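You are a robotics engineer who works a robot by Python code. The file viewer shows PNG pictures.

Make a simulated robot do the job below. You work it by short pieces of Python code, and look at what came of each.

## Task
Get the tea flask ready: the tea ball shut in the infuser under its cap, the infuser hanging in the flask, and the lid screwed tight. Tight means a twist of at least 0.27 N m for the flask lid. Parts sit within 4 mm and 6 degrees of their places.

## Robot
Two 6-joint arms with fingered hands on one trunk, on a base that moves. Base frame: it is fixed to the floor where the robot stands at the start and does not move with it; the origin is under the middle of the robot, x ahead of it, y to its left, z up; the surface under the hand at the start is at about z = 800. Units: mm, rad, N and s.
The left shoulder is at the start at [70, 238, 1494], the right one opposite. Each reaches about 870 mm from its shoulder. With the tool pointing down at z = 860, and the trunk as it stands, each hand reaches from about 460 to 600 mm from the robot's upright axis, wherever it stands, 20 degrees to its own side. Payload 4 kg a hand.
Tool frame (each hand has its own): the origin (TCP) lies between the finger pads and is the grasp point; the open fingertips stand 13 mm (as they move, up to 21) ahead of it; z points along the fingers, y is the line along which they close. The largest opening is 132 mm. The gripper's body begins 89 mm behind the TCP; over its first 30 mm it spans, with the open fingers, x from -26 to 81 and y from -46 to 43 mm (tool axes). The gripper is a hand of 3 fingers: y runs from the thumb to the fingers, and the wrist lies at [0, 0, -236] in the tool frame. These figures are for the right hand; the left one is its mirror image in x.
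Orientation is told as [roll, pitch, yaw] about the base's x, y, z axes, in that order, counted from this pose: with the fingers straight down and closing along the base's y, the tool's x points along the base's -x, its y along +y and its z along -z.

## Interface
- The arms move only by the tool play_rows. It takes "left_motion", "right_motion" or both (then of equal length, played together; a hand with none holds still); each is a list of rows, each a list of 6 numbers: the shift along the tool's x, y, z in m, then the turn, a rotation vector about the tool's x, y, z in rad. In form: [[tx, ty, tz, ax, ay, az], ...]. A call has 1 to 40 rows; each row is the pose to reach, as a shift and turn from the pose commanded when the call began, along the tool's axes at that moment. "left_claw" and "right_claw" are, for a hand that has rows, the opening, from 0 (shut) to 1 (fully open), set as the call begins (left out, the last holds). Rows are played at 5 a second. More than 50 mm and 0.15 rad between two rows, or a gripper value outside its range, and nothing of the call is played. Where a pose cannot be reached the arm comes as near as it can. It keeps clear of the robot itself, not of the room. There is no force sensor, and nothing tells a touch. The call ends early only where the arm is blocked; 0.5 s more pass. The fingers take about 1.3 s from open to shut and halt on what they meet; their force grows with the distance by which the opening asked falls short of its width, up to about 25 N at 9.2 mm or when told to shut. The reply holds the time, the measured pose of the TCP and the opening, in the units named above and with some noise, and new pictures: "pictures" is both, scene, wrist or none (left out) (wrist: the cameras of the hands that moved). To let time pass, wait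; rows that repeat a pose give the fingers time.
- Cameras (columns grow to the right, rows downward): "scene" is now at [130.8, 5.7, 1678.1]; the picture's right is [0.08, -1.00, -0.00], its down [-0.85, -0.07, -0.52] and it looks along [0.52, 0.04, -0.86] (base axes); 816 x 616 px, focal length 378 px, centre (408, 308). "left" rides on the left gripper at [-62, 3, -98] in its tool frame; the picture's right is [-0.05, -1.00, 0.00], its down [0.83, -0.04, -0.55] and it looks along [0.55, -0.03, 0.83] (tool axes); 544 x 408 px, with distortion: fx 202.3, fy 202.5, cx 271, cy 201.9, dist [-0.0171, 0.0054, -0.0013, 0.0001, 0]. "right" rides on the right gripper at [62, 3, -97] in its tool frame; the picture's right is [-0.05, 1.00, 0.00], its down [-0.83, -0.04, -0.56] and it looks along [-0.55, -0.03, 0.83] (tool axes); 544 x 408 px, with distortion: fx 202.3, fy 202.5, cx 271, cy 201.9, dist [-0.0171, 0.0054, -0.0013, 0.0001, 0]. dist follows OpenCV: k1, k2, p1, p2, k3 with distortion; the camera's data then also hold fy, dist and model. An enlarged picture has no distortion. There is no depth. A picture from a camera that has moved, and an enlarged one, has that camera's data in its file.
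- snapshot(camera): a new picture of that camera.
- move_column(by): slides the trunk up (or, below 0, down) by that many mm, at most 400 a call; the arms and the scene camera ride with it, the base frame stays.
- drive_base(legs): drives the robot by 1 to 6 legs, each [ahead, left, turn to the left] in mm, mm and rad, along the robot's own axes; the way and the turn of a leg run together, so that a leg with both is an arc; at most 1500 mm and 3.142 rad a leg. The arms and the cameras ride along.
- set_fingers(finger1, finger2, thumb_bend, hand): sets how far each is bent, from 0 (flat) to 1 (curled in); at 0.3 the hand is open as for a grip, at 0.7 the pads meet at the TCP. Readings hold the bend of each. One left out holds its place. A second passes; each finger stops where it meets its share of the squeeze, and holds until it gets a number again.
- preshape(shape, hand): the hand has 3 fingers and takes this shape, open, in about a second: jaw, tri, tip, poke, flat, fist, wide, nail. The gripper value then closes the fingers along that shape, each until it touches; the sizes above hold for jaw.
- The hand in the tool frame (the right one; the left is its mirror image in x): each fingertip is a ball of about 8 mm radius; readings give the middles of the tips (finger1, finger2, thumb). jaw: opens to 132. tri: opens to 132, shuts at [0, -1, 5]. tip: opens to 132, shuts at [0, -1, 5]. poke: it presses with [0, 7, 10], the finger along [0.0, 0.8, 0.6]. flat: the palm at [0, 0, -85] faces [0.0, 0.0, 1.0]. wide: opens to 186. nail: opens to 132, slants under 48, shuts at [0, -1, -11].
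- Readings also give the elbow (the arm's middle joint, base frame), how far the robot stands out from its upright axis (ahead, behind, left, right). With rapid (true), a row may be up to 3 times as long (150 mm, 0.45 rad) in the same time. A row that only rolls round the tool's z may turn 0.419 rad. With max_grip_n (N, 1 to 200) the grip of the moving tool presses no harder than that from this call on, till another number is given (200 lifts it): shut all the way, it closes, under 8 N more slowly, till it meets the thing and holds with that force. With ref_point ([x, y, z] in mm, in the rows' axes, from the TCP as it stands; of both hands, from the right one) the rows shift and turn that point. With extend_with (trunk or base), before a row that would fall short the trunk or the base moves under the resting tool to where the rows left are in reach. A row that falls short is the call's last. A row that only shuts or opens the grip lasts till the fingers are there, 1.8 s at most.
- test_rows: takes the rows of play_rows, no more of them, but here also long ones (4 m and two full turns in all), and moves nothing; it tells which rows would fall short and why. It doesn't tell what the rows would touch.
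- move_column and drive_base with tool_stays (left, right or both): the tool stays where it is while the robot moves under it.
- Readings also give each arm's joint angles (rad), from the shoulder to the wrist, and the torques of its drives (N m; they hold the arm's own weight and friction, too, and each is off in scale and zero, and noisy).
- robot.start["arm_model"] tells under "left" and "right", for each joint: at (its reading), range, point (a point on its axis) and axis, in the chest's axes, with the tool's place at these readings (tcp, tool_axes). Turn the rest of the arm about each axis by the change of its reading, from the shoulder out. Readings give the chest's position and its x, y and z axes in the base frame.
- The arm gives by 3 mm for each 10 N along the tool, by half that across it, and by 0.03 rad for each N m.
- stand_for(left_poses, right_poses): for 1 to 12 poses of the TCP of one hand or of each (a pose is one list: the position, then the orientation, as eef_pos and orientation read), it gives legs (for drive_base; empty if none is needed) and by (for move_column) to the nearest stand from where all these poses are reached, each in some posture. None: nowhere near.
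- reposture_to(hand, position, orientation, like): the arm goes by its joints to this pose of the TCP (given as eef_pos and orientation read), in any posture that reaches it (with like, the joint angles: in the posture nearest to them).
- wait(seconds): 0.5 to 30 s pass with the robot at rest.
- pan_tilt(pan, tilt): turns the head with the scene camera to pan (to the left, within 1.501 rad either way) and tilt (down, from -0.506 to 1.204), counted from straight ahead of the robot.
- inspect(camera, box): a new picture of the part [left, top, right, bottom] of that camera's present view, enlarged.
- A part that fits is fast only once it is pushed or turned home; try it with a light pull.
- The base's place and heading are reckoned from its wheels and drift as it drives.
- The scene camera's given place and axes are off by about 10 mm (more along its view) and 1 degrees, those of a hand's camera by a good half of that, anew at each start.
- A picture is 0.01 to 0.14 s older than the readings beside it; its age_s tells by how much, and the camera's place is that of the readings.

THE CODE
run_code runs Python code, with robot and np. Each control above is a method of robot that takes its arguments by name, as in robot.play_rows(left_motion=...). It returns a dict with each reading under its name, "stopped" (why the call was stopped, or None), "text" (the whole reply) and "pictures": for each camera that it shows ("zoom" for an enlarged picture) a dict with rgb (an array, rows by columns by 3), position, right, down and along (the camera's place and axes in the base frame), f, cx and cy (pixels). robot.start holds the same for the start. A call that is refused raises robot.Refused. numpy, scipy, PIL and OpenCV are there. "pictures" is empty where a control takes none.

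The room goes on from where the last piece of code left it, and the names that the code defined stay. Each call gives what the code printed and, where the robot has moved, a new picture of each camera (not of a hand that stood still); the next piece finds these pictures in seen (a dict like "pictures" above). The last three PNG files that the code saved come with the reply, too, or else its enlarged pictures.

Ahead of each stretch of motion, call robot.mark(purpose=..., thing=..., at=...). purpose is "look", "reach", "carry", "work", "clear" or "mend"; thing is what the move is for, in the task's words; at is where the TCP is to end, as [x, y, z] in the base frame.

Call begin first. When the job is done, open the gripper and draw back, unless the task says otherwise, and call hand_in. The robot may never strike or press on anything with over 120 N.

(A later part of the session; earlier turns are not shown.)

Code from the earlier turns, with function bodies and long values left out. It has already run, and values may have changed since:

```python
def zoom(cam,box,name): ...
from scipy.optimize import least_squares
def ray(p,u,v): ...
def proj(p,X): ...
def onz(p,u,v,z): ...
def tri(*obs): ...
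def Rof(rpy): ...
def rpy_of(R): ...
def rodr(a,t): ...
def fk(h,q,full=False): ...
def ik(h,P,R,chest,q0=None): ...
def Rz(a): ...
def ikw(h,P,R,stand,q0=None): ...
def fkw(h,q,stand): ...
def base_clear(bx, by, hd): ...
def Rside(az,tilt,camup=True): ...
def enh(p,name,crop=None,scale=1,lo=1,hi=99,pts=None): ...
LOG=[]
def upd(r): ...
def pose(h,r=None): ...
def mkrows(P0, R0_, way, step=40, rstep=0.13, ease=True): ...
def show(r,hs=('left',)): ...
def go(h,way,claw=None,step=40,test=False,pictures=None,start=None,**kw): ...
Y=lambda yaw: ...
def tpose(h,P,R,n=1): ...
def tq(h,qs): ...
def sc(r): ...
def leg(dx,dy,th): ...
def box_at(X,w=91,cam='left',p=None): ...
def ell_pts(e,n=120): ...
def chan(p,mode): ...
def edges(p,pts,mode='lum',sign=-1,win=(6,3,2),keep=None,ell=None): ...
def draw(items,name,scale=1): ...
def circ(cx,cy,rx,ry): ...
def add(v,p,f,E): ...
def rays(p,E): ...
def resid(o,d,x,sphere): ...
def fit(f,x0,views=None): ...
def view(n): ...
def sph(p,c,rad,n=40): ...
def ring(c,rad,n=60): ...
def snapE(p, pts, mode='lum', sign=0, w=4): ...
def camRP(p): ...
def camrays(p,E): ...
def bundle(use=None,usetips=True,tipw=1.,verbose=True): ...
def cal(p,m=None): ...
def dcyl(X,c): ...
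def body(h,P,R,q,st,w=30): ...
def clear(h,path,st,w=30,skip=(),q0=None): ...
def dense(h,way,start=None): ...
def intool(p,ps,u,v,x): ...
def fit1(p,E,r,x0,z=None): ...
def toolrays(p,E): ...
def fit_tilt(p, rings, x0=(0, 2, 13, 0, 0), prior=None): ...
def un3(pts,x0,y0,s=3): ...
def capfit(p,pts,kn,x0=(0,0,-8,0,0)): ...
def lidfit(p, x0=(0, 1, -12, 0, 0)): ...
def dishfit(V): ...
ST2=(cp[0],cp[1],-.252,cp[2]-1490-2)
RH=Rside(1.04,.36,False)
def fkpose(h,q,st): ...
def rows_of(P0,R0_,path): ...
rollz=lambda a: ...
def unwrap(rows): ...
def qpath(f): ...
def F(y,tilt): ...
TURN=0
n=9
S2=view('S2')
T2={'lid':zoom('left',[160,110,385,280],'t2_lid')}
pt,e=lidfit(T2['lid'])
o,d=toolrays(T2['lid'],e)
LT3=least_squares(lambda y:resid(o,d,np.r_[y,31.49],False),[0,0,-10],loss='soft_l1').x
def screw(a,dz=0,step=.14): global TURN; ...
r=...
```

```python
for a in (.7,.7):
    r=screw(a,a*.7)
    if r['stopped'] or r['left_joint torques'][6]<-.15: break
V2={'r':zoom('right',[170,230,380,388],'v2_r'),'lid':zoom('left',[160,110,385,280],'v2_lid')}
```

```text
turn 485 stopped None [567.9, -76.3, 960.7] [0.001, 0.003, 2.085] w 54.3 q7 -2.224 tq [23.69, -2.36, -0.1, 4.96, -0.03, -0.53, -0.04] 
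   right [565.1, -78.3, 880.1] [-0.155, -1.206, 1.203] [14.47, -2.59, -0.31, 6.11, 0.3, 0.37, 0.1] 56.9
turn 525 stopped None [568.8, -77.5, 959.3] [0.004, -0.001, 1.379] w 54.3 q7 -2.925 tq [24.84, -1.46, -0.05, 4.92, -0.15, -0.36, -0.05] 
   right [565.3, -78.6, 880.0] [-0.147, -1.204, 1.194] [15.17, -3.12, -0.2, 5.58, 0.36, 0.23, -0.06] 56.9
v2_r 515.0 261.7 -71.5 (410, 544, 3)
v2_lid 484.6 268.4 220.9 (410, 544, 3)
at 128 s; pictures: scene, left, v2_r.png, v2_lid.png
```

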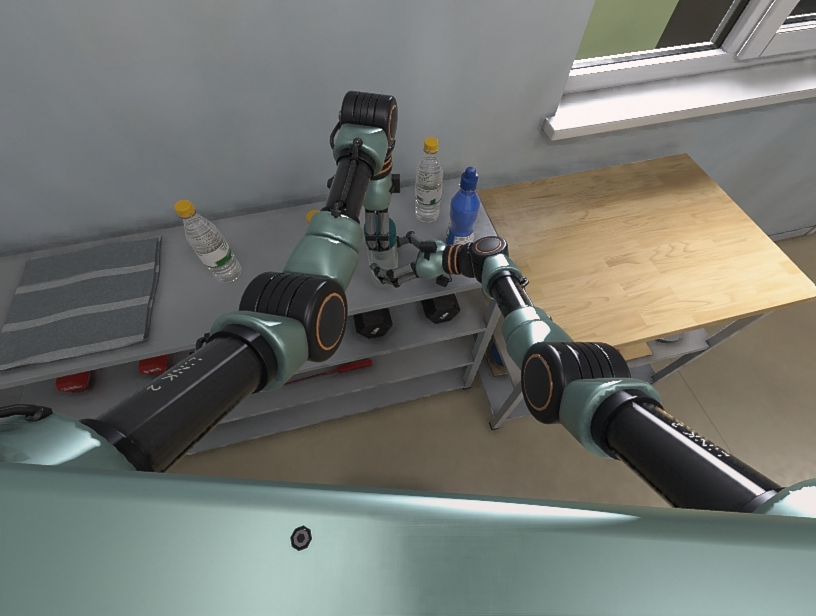

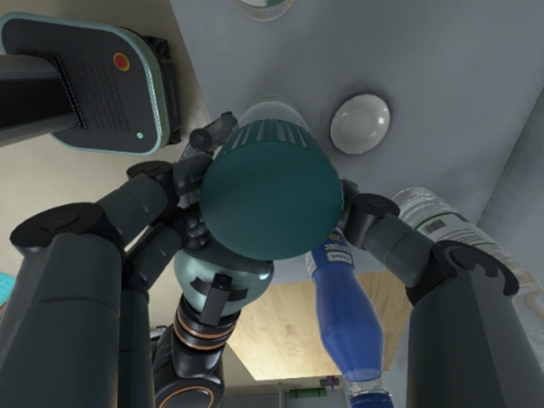

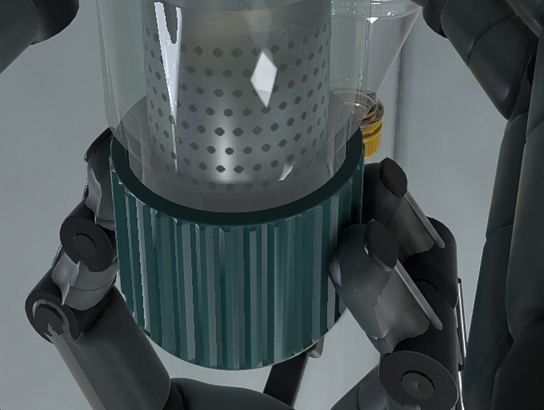

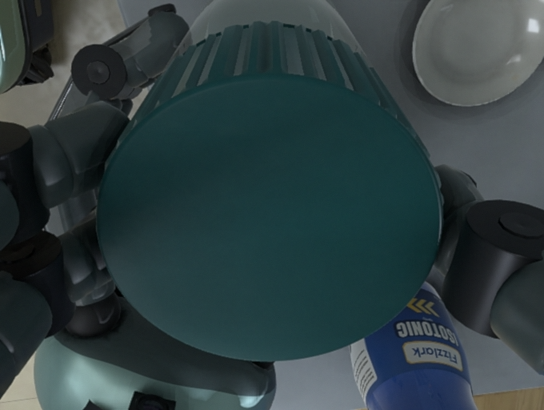

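```python
r=upd(robot.play_rows(left_motion=[[0]*6]*2,left_claw=75/132));print(r['left_grip_width'],r['left_fingertips'],r['left_eef_pos'])
assert r['left_grip_width']>68
n=9;r=upd(robot.play_rows(left_motion=[[0,0,0,0,0,-3.5*i/n] for i in range(1,n+1)]));show(r);print(r['left_fingertips'])
W2=view('W2');W2['lid']=zoom('left',[160,110,385,280],'w2_lid')
pt,e=lidfit(W2['lid'],x0=(0,0,-13));o,d=toolrays(W2['lid'],e);LT3=least_squares(lambda y:resid(o,d,np.r_[y,31.49],False),[0,0,-10],loss='soft_l1').x;print('lid in tool',LT3)
W2['r']=zoom('right',[170,230,380,388],'w2_r')
```

```text
75.3 [[-11.8, 45.0, 5.0], [12.7, 45.5, 6.3], [0.4, -47.0, 3.8]] [568.2, -77.3, 959.5]
t 132.1 stopped None
left [568.6, -78.4, 958.5] [-0.009, -0.001, -1.396] w 75.3 q [0.873, -0.257, 0.0, 0.929, -0.164, -1.817, 0.583] tq [22.83, -1.85, -0.15, 4.8, -0.05, -0.01, 0.0]
base [-74.8, -17.3, -0.256] chest [-70.0, -18.8, 1326.7]
[[-11.8, 45.0, 5.0], [12.7, 45.5, 6.3], [0.4, -47.0, 3.8]]
w2_lid 484.6 268.4 220.9 (410, 544, 3)
lid in tool [  0.27  -0.49 -13.49]
w2_r 515.0 261.7 -71.5 (410, 544, 3)
at 132 s; pictures: scene, left, w2_lid.png, w2_r.png
```

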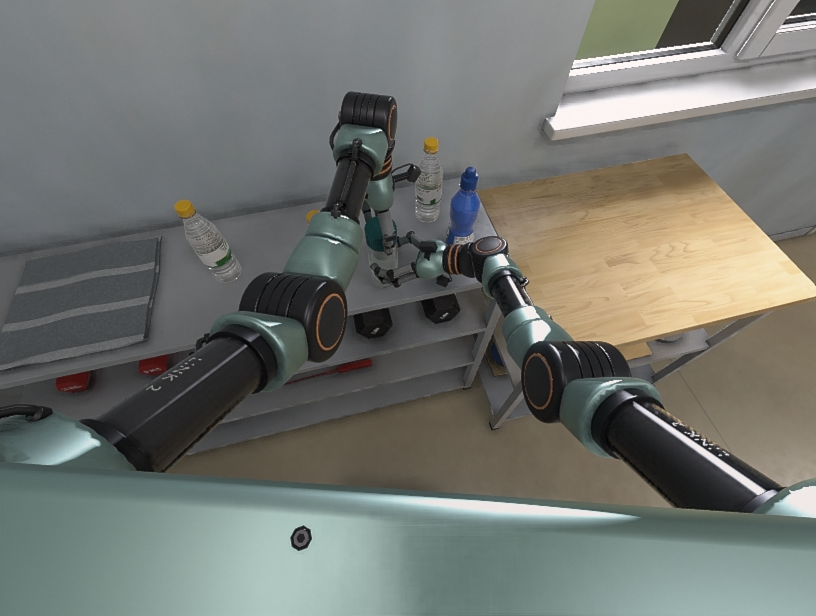

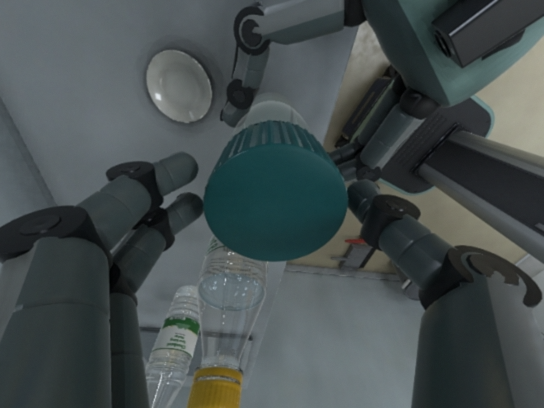

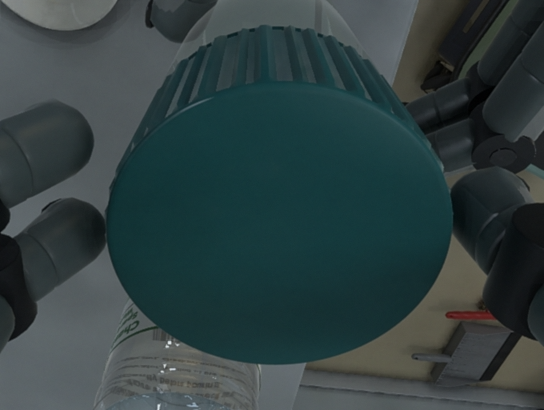

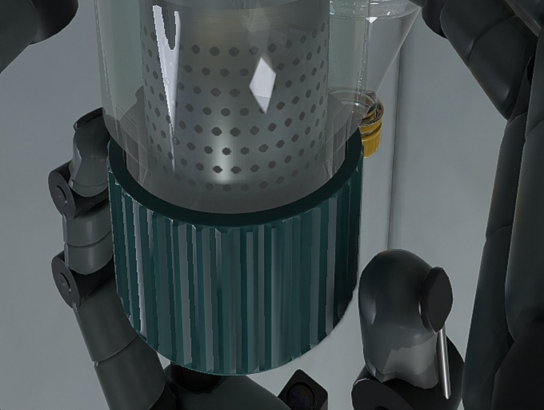

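```python
r=upd(robot.play_rows(left_motion=[[0,-.0005,0,0,0,0]]*5,left_claw=0.0,max_grip_n=16));show(r);print(r['left_fingertips'])
T2={'lid':zoom('left',[160,110,385,280],'t2_lid')}
pt,e=lidfit(T2['lid']);o,d=toolrays(T2['lid'],e);LT3=least_squares(lambda y:resid(o,d,np.r_[y,31.49],False),[0,0,-10],loss='soft_l1').x;print('lid in tool',LT3)
assert r['left_grip_width']<60
for a in (.55,.55,.55,.55):
    r=screw(a,a*.7)
    if r['stopped'] or r['left_joint torques'][6]<-.15: break
U2={'r':zoom('right',[170,230,380,388],'u2_r'),'lid':zoom('left',[160,110,385,280],'u2_lid')}
```

```text
t 133.8 stopped None
left [567.9, -77.7, 959.6] [-0.009, -0.002, -1.399] w 55.1 q [0.869, -0.257, 0.0, 0.937, -0.164, -1.822, 0.578] tq [24.25, -2.38, -0.21, 5.12, -0.12, 0.17, -0.03]
base [-74.8, -17.3, -0.256] chest [-69.8, -18.8, 1326.7]
[[-11.6, 34.8, 5.1], [11.4, 35.0, 4.7], [-0.1, -37.4, 3.8]]
t2_lid 484.6 268.4 220.9 (410, 544, 3)
lid in tool [ -0.81   0.4  -13.21]
turn 556 stopped None [567.8, -77.6, 959.6] [-0.001, -0.004, -1.953] w 55.1 q7 0.023 tq [24.94, -2.38, -0.05, 4.86, -0.17, 0.14, 0.0] 
   right [565.1, -78.6, 880.1] [-0.147, -1.204, 1.193] [14.59, -4.52, -0.26, 6.16, 0.57, -0.17, -0.07] 56.8
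turn 588 stopped None [568.4, -77.7, 959.1] [-0.006, -0.004, -2.503] w 55.1 q7 -0.524 tq [23.08, -2.36, -0.28, 4.52, -0.1, -0.11, -0.04] 
   right [565.1, -78.6, 880.0] [-0.148, -1.203, 1.194] [14.76, -4.18, -0.22, 6.0, 0.57, -0.12, -0.03] 56.8
turn 619 stopped None [568.5, -76.5, 958.6] [0.0, -0.004, -3.053] w 55.1 q7 -1.075 tq [21.59, -2.37, -0.25, 4.5, -0.07, -0.51, -0.03] 
   right [564.8, -78.5, 880.0] [-0.152, -1.203, 1.2] [15.51, -3.75, -0.35, 5.95, 0.51, 0.33, 0.05] 56.8
turn 651 stopped None [568.5, -77.2, 959.8] [-0.001, -0.003, 2.68] w 55.1 q7 -1.623 tq [21.77, -1.94, -0.24, 4.45, -0.22, -0.35, -0.03] 
   right [565.1, -78.4, 880.0] [-0.152, -1.203, 1.2] [15.87, -3.39, -0.26, 5.68, 0.49, 0.26, 0.02] 56.8
u2_r 515.0 261.7 -71.5 (410, 544, 3)
u2_lid 484.6 268.4 220.9 (410, 544, 3)
at 138 s; pictures: scene, left, t2_lid.png, u2_r.png, u2_lid.png
```

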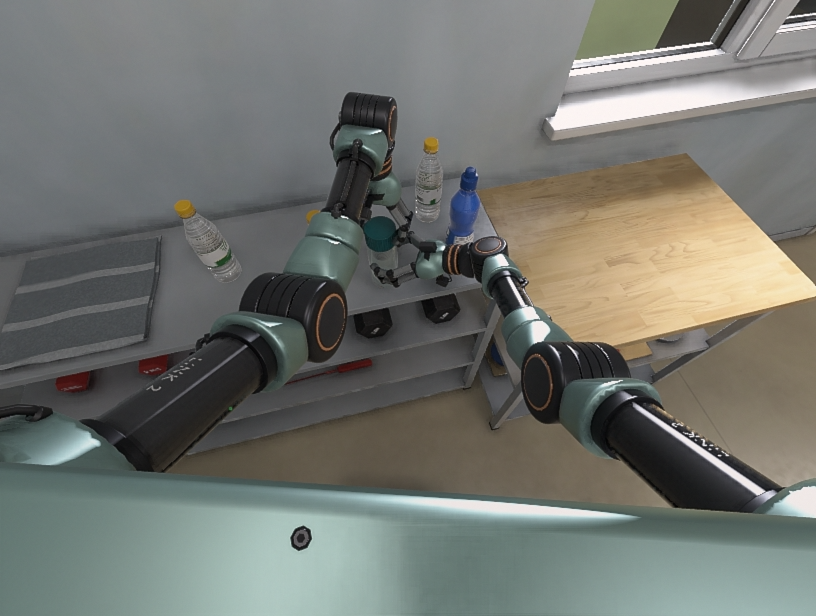

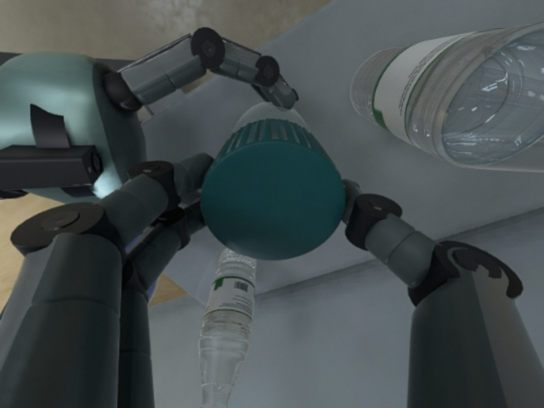

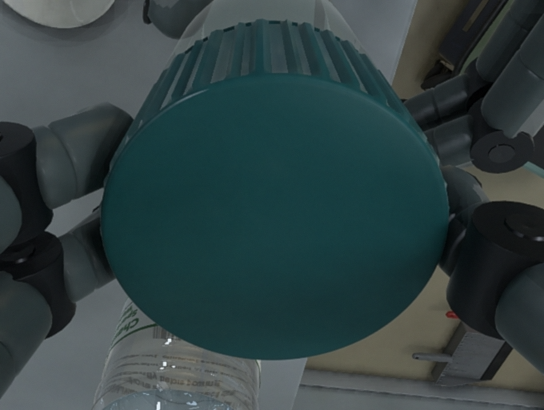

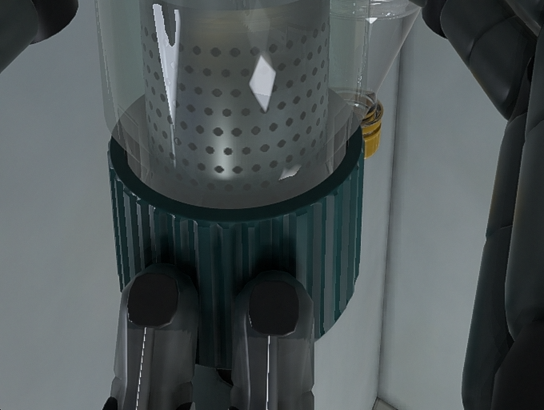

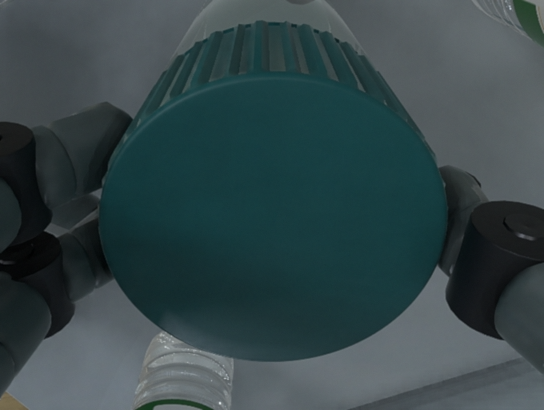

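```python
for a in (.45,.45,.42):
    r=screw(a,a*.6)
    if r['stopped'] or r['left_joint torques'][6]<-.15: break
V2={'r':zoom('right',[170,230,380,388],'v2_r'),'lid':zoom('left',[160,110,385,280],'v2_lid')}
```

```text
turn 677 stopped None [568.6, -77.3, 959.6] [0.001, 0.001, 2.232] w 55.1 q7 -2.073 tq [21.49, -1.47, -0.3, 4.48, -0.35, -0.49, -0.06] 
   right [565.2, -78.3, 880.1] [-0.148, -1.204, 1.198] [14.94, -3.3, -0.27, 6.39, 0.44, 0.25, 0.0] 56.8
turn 702 stopped None [568.9, -77.3, 959.4] [-0.003, 0.001, 1.783] w 55.1 q7 -2.52 tq [22.34, -1.28, -0.29, 4.25, -0.52, -0.43, -0.13] 
   right [564.8, -78.8, 881.8] [-0.146, -1.204, 1.191] [14.81, -2.61, -0.05, 6.42, 0.24, 0.21, -0.02] 56.8
turn 727 stopped None [568.9, -78.2, 957.6] [-0.005, 0.0, 1.372] w 55.2 q7 -2.93 tq [23.12, -1.65, -0.17, 4.47, -0.35, -0.37, -0.38] 
   right [564.8, -79.1, 881.7] [-0.141, -1.206, 1.177] [14.58, -3.04, -0.46, 6.22, 0.12, 0.21, -0.18] 56.8
v2_r 515.0 261.7 -71.5 (410, 544, 3)
v2_lid 484.6 268.4 220.9 (410, 544, 3)
at 141 s; pictures: scene, left, v2_r.png, v2_lid.png
```

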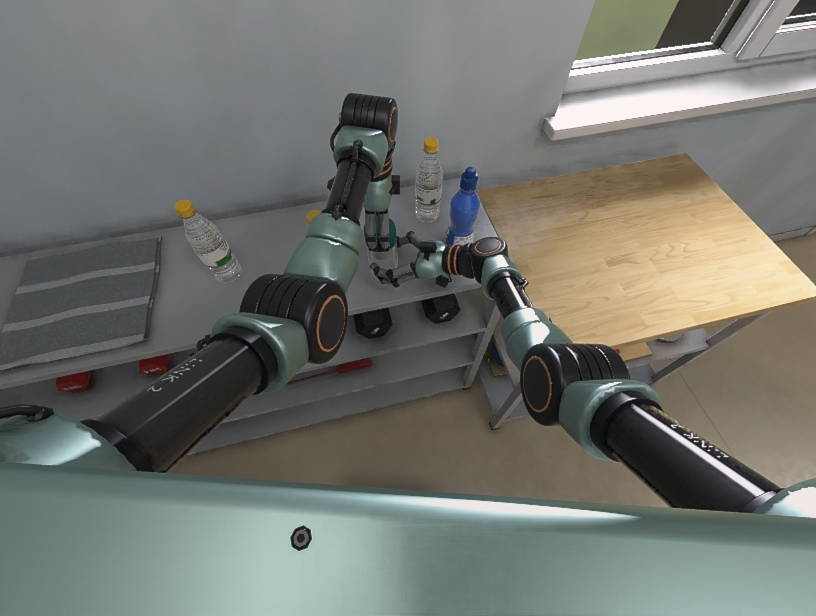

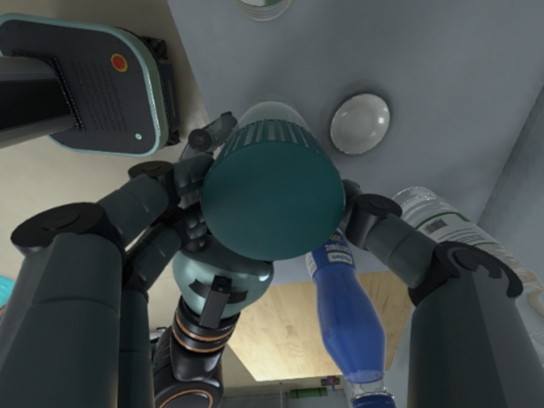

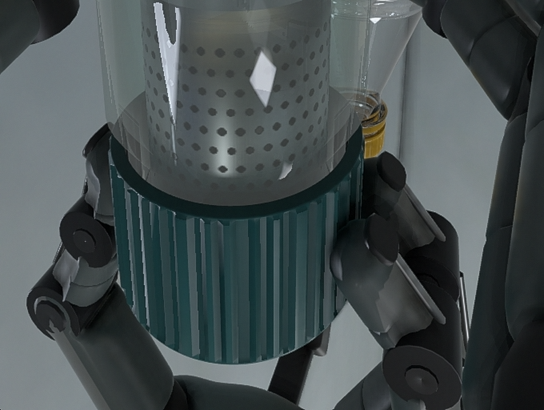

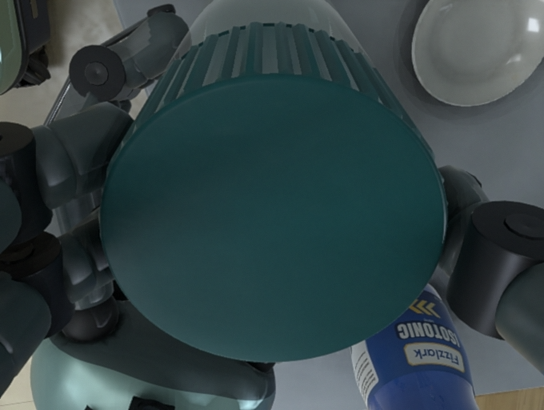

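```python
free=[l['left_joint torques'][6] for l in LOG if l.get('t',0)<100 and 'left_joint torques' in l];print('unloaded',np.mean(free),np.std(free),len(free))
tq=[]
for i in range(3):
    r=upd(robot.wait(seconds=.5));tq.append(r['left_joint torques'][6]);print(r['left_joint torques'],r['left_joint angles'][6],r['right_joint torques'])
print(np.mean(tq))
```

```text
unloaded -0.003617021276595745 0.026127798183844683 47
[23.1, -1.45, -0.21, 4.46, -0.33, -0.38, -0.36] -2.93 [14.71, -2.94, -0.21, 5.88, 0.13, 0.12, -0.23]
[23.03, -1.4, -0.32, 4.32, -0.31, -0.37, -0.37] -2.93 [14.81, -2.92, -0.48, 5.87, 0.11, 0.09, -0.23]
[22.93, -1.42, -0.28, 4.5, -0.32, -0.34, -0.4] -2.93 [14.8, -2.88, -0.21, 5.87, 0.12, 0.1, -0.21]
-0.37666666666666665
at 143 s; pictures: scene
```

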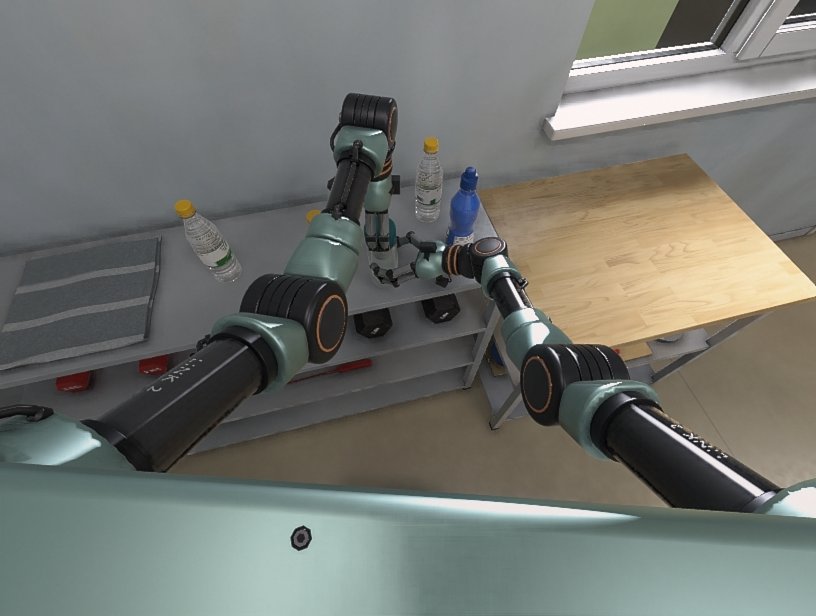

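```python
r=screw(.048,0)
X3={'r':zoom('right',[170,230,380,388],'x3_r'),'lid':zoom('left',[160,110,385,280],'x3_lid')}
```

```text
turn 729 stopped None [568.9, -77.4, 957.7] [-0.002, 0.002, 1.33] w 55.2 q7 -2.976 tq [22.39, -1.95, -0.22, 4.71, -0.31, -0.48, -0.48] 
   right [564.9, -79.2, 881.6] [-0.138, -1.206, 1.176] [14.45, -2.77, -0.32, 5.84, 0.04, 0.14, -0.22] 56.4
x3_r 515.0 261.7 -71.5 (410, 544, 3)
x3_lid 484.6 268.4 220.9 (410, 544, 3)
at 144 s; pictures: scene, x3_r.png, x3_lid.png
```

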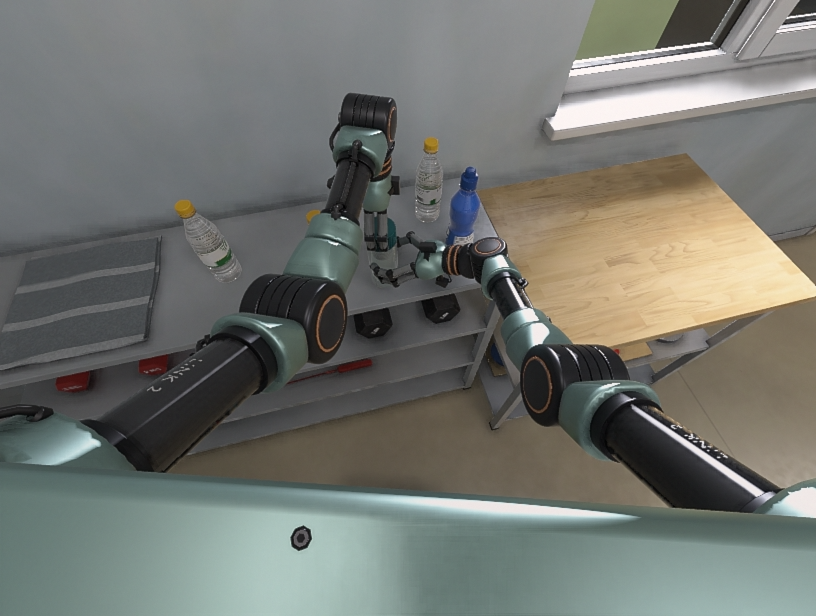

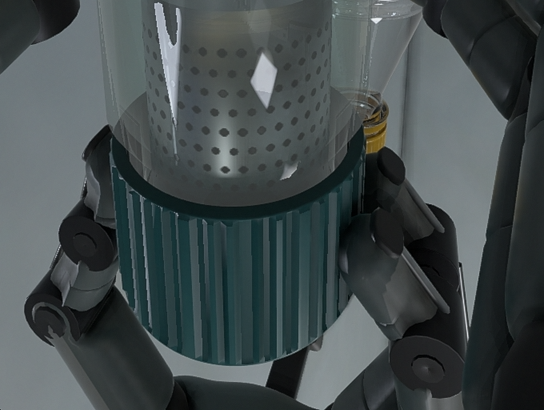

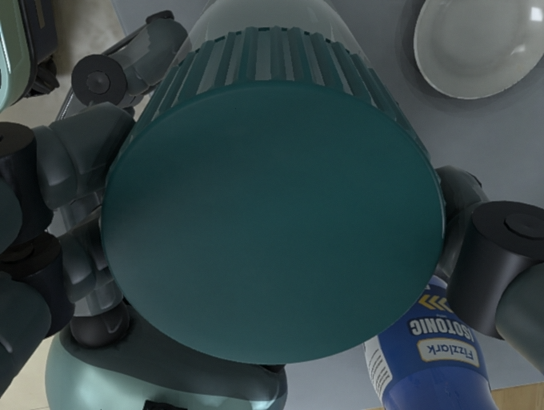

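```python
robot.mark(purpose='clear',thing='flask lid',at=[568,-78,1010])
r=upd(robot.play_rows(left_motion=[[0]*6]*2,left_claw=80/132,max_grip_n=200));print(r['left_grip_width'],r['left_fingertips']);assert r['left_grip_width']>72
P,R=pose('left')
r=go('left',[(P+[0,0,52],R@rollz(-.1),18)])
robot.mark(purpose='clear',thing='flask',at=[512,-168,920])
r=upd(robot.play_rows(right_motion=[[0]*6]*2,right_claw=100/132));print(r['right_grip_width'],r['right_fingertips']);assert r['right_grip_width']>90
P,R=pose('right')
way=[(P-RH[:,2]*45,RH@rollz(-.15),23),(P-RH[:,2]*110,RH@rollz(-.3),33)]
clear('right',dense('right',way),ST2,100,skip=('flask',))
t=go('right',way,test=True);assert t['text'].startswith('every')
r=go('right',way)
Y2={'r':zoom('right',[180,20,360,300],'y2_r'),'sc':zoom('scene',[315,190,451,300],'y2_sc')}
```

```text
77.9 [[-12.2, 46.6, 4.9], [11.4, 48.1, 4.8], [0.5, -49.2, 4.1]]
t 146.0 stopped None
left [569.3, -76.6, 1009.6] [0.005, 0.001, 1.412] w 78.0 q [0.918, -0.267, 0.0, 1.009, -0.171, -1.939, -2.899] tq [23.08, -2.45, -0.28, 4.59, -0.14, -0.01, -0.04]
base [-74.8, -17.3, -0.256] chest [-71.0, -19.2, 1326.0]
97.5 [[12.4, 58.1, 5.3], [-12.3, 58.3, 4.6], [-0.6, -58.6, 3.8]]
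joint margin 0.07 {'A': (82, 'fing', [555.0, -98.0, 890.0]), 'C': (324, 'fing', [555.0, -98.0, 890.0]), 'B': (159, 'fing', [555.0, -98.0, 890.0]), 'blue': (35, 'fing', [513.0, -168.0, 921.0]), 'wall': (241, 'fing', [555.0, -98.0, 890.0])}
4 every row is in reach
right fingertips at the last pose, as now bent (base frame): [[465.0, -146.0, 892.0], [463.0, -135.0, 914.0], [566.0, -188.0, 936.0]]
t 149.5 stopped None
right [513.6, -167.2, 921.9] [-0.658, -1.113, 1.755] w 97.5 q [0.421, -0.052, 0.0, 1.115, 1.159, -1.278, 2.922] tq [13.84, -2.04, -0.28, 6.3, 0.77, 0.04, -0.08]
base [-74.8, -17.3, -0.256] chest [-70.7, -19.0, 1327.0]
y2_r 293.8 273.4 265.9 (410, 544, 3)
y2_sc 2117.0 548.0 660.8 (616, 816, 3)
at 150 s; pictures: scene, right, left, y2_r.png, y2_sc.png
```

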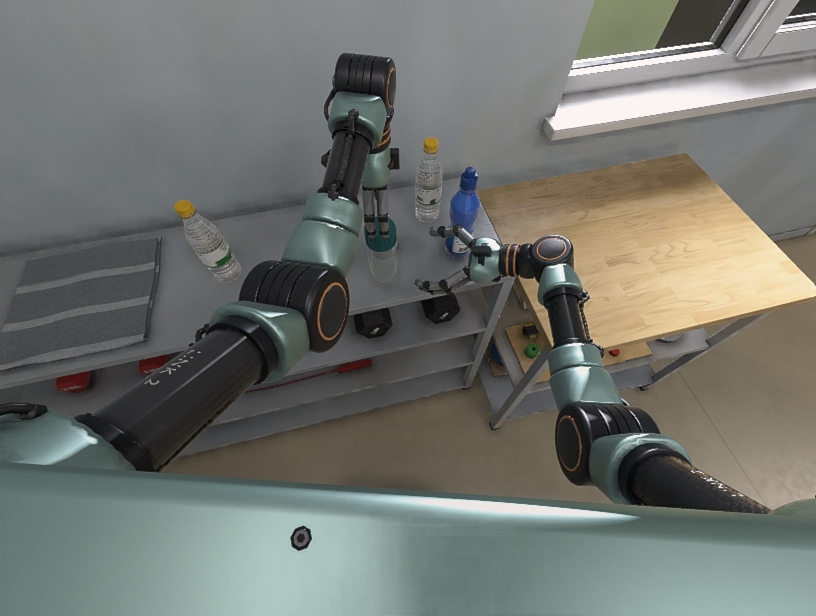

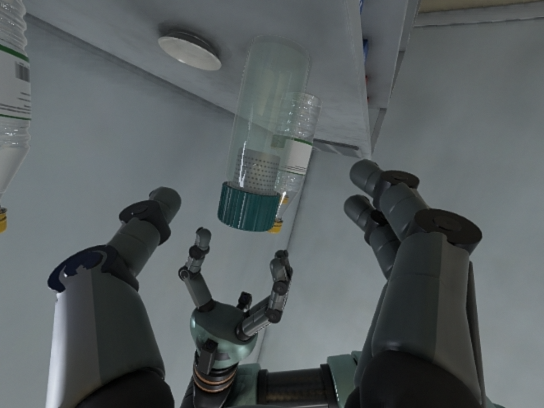

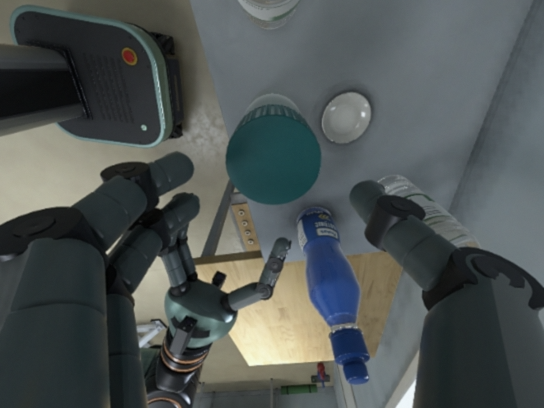

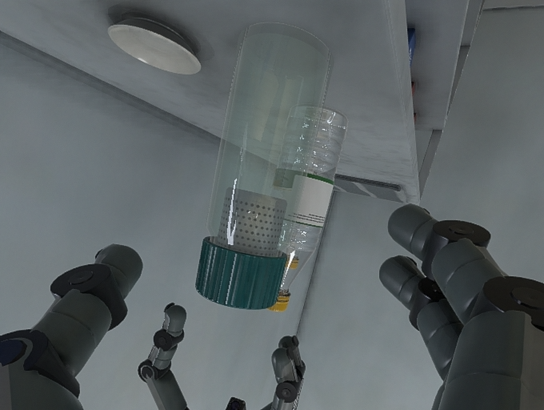

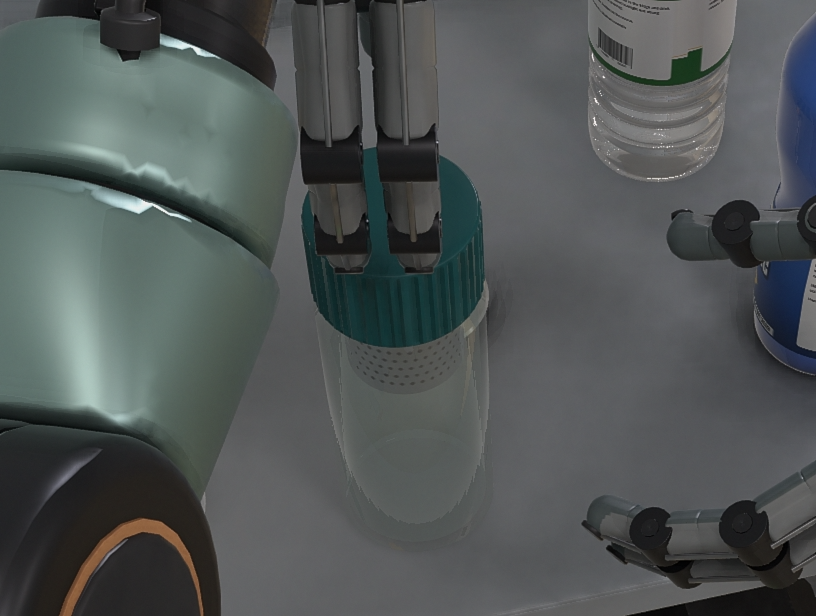

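```python
robot.mark(purpose='clear',thing='flask',at=[569,-77,1160])
r=upd(robot.move_column(by=150));show(r,('left','right'))
zoom('scene',[300,200,500,345],'z_sc');zoom('right',[180,0,360,180],'z_r');
```

```text
t 151.9 stopped None
left [568.3, -77.9, 1158.1] [0.004, 0.001, 1.414] w 78.0 q [0.918, -0.267, 0.0, 1.005, -0.171, -1.937, -2.899] tq [24.18, -2.31, -0.24, 4.68, -0.09, -0.04, -0.02]
right [513.1, -167.9, 1069.8] [-0.658, -1.112, 1.749] w 97.5 q [0.421, -0.052, 0.0, 1.117, 1.159, -1.276, 2.923] tq [13.29, -2.33, -0.27, 7.18, 0.63, -0.05, 0.04]
base [-74.8, -17.3, -0.256] chest [-69.0, -19.9, 1476.6]
z_sc 1542.4 440.6 452.8 (616, 816, 3)
z_r 456.4 274.2 458.9 (410, 544, 3)
at 152 s; pictures: scene, right, left, z_sc.png, z_r.png
```

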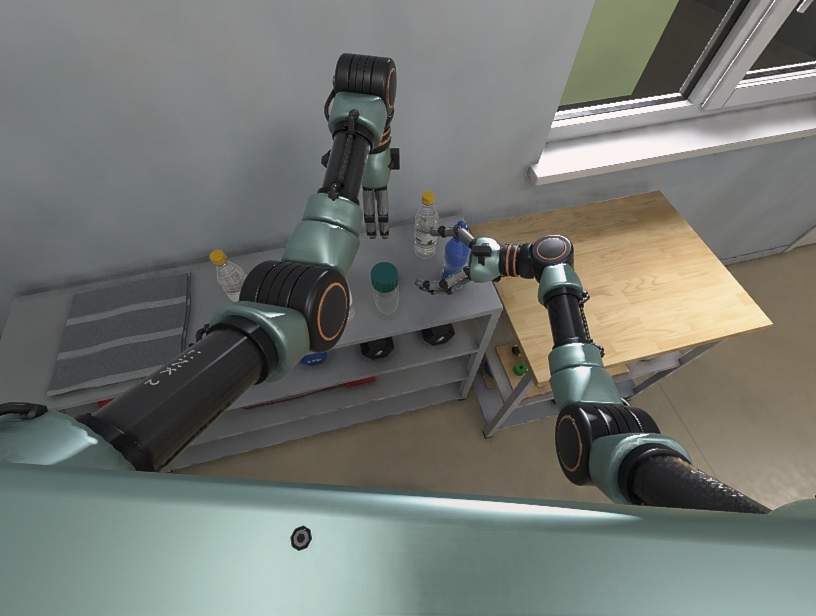

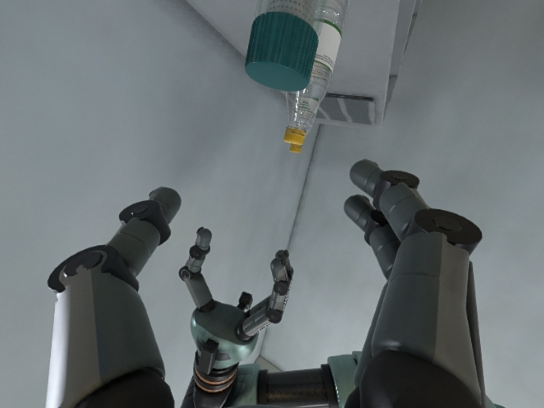

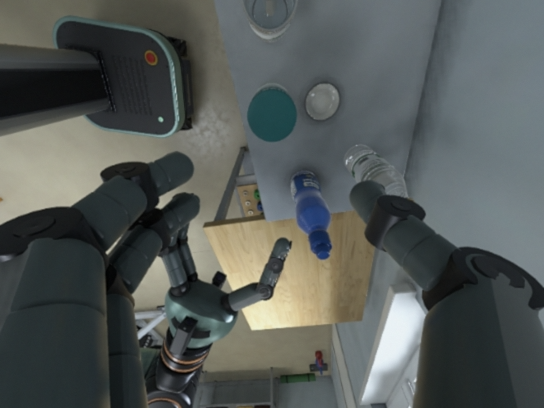

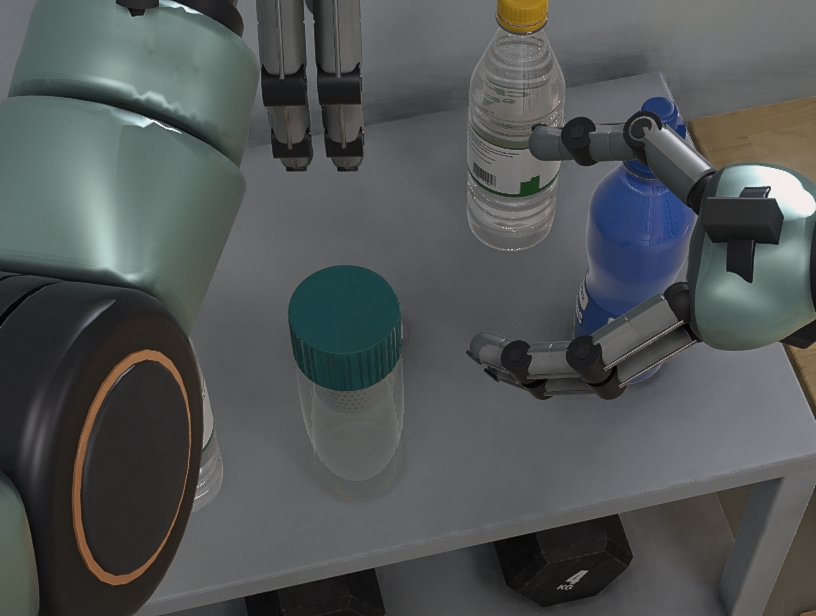

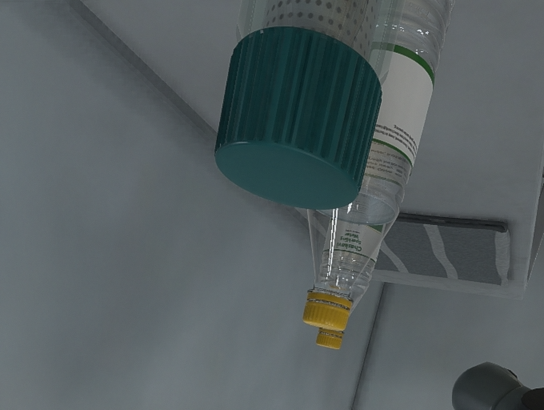

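Request:
hand_in()

```text
Handed in.
```

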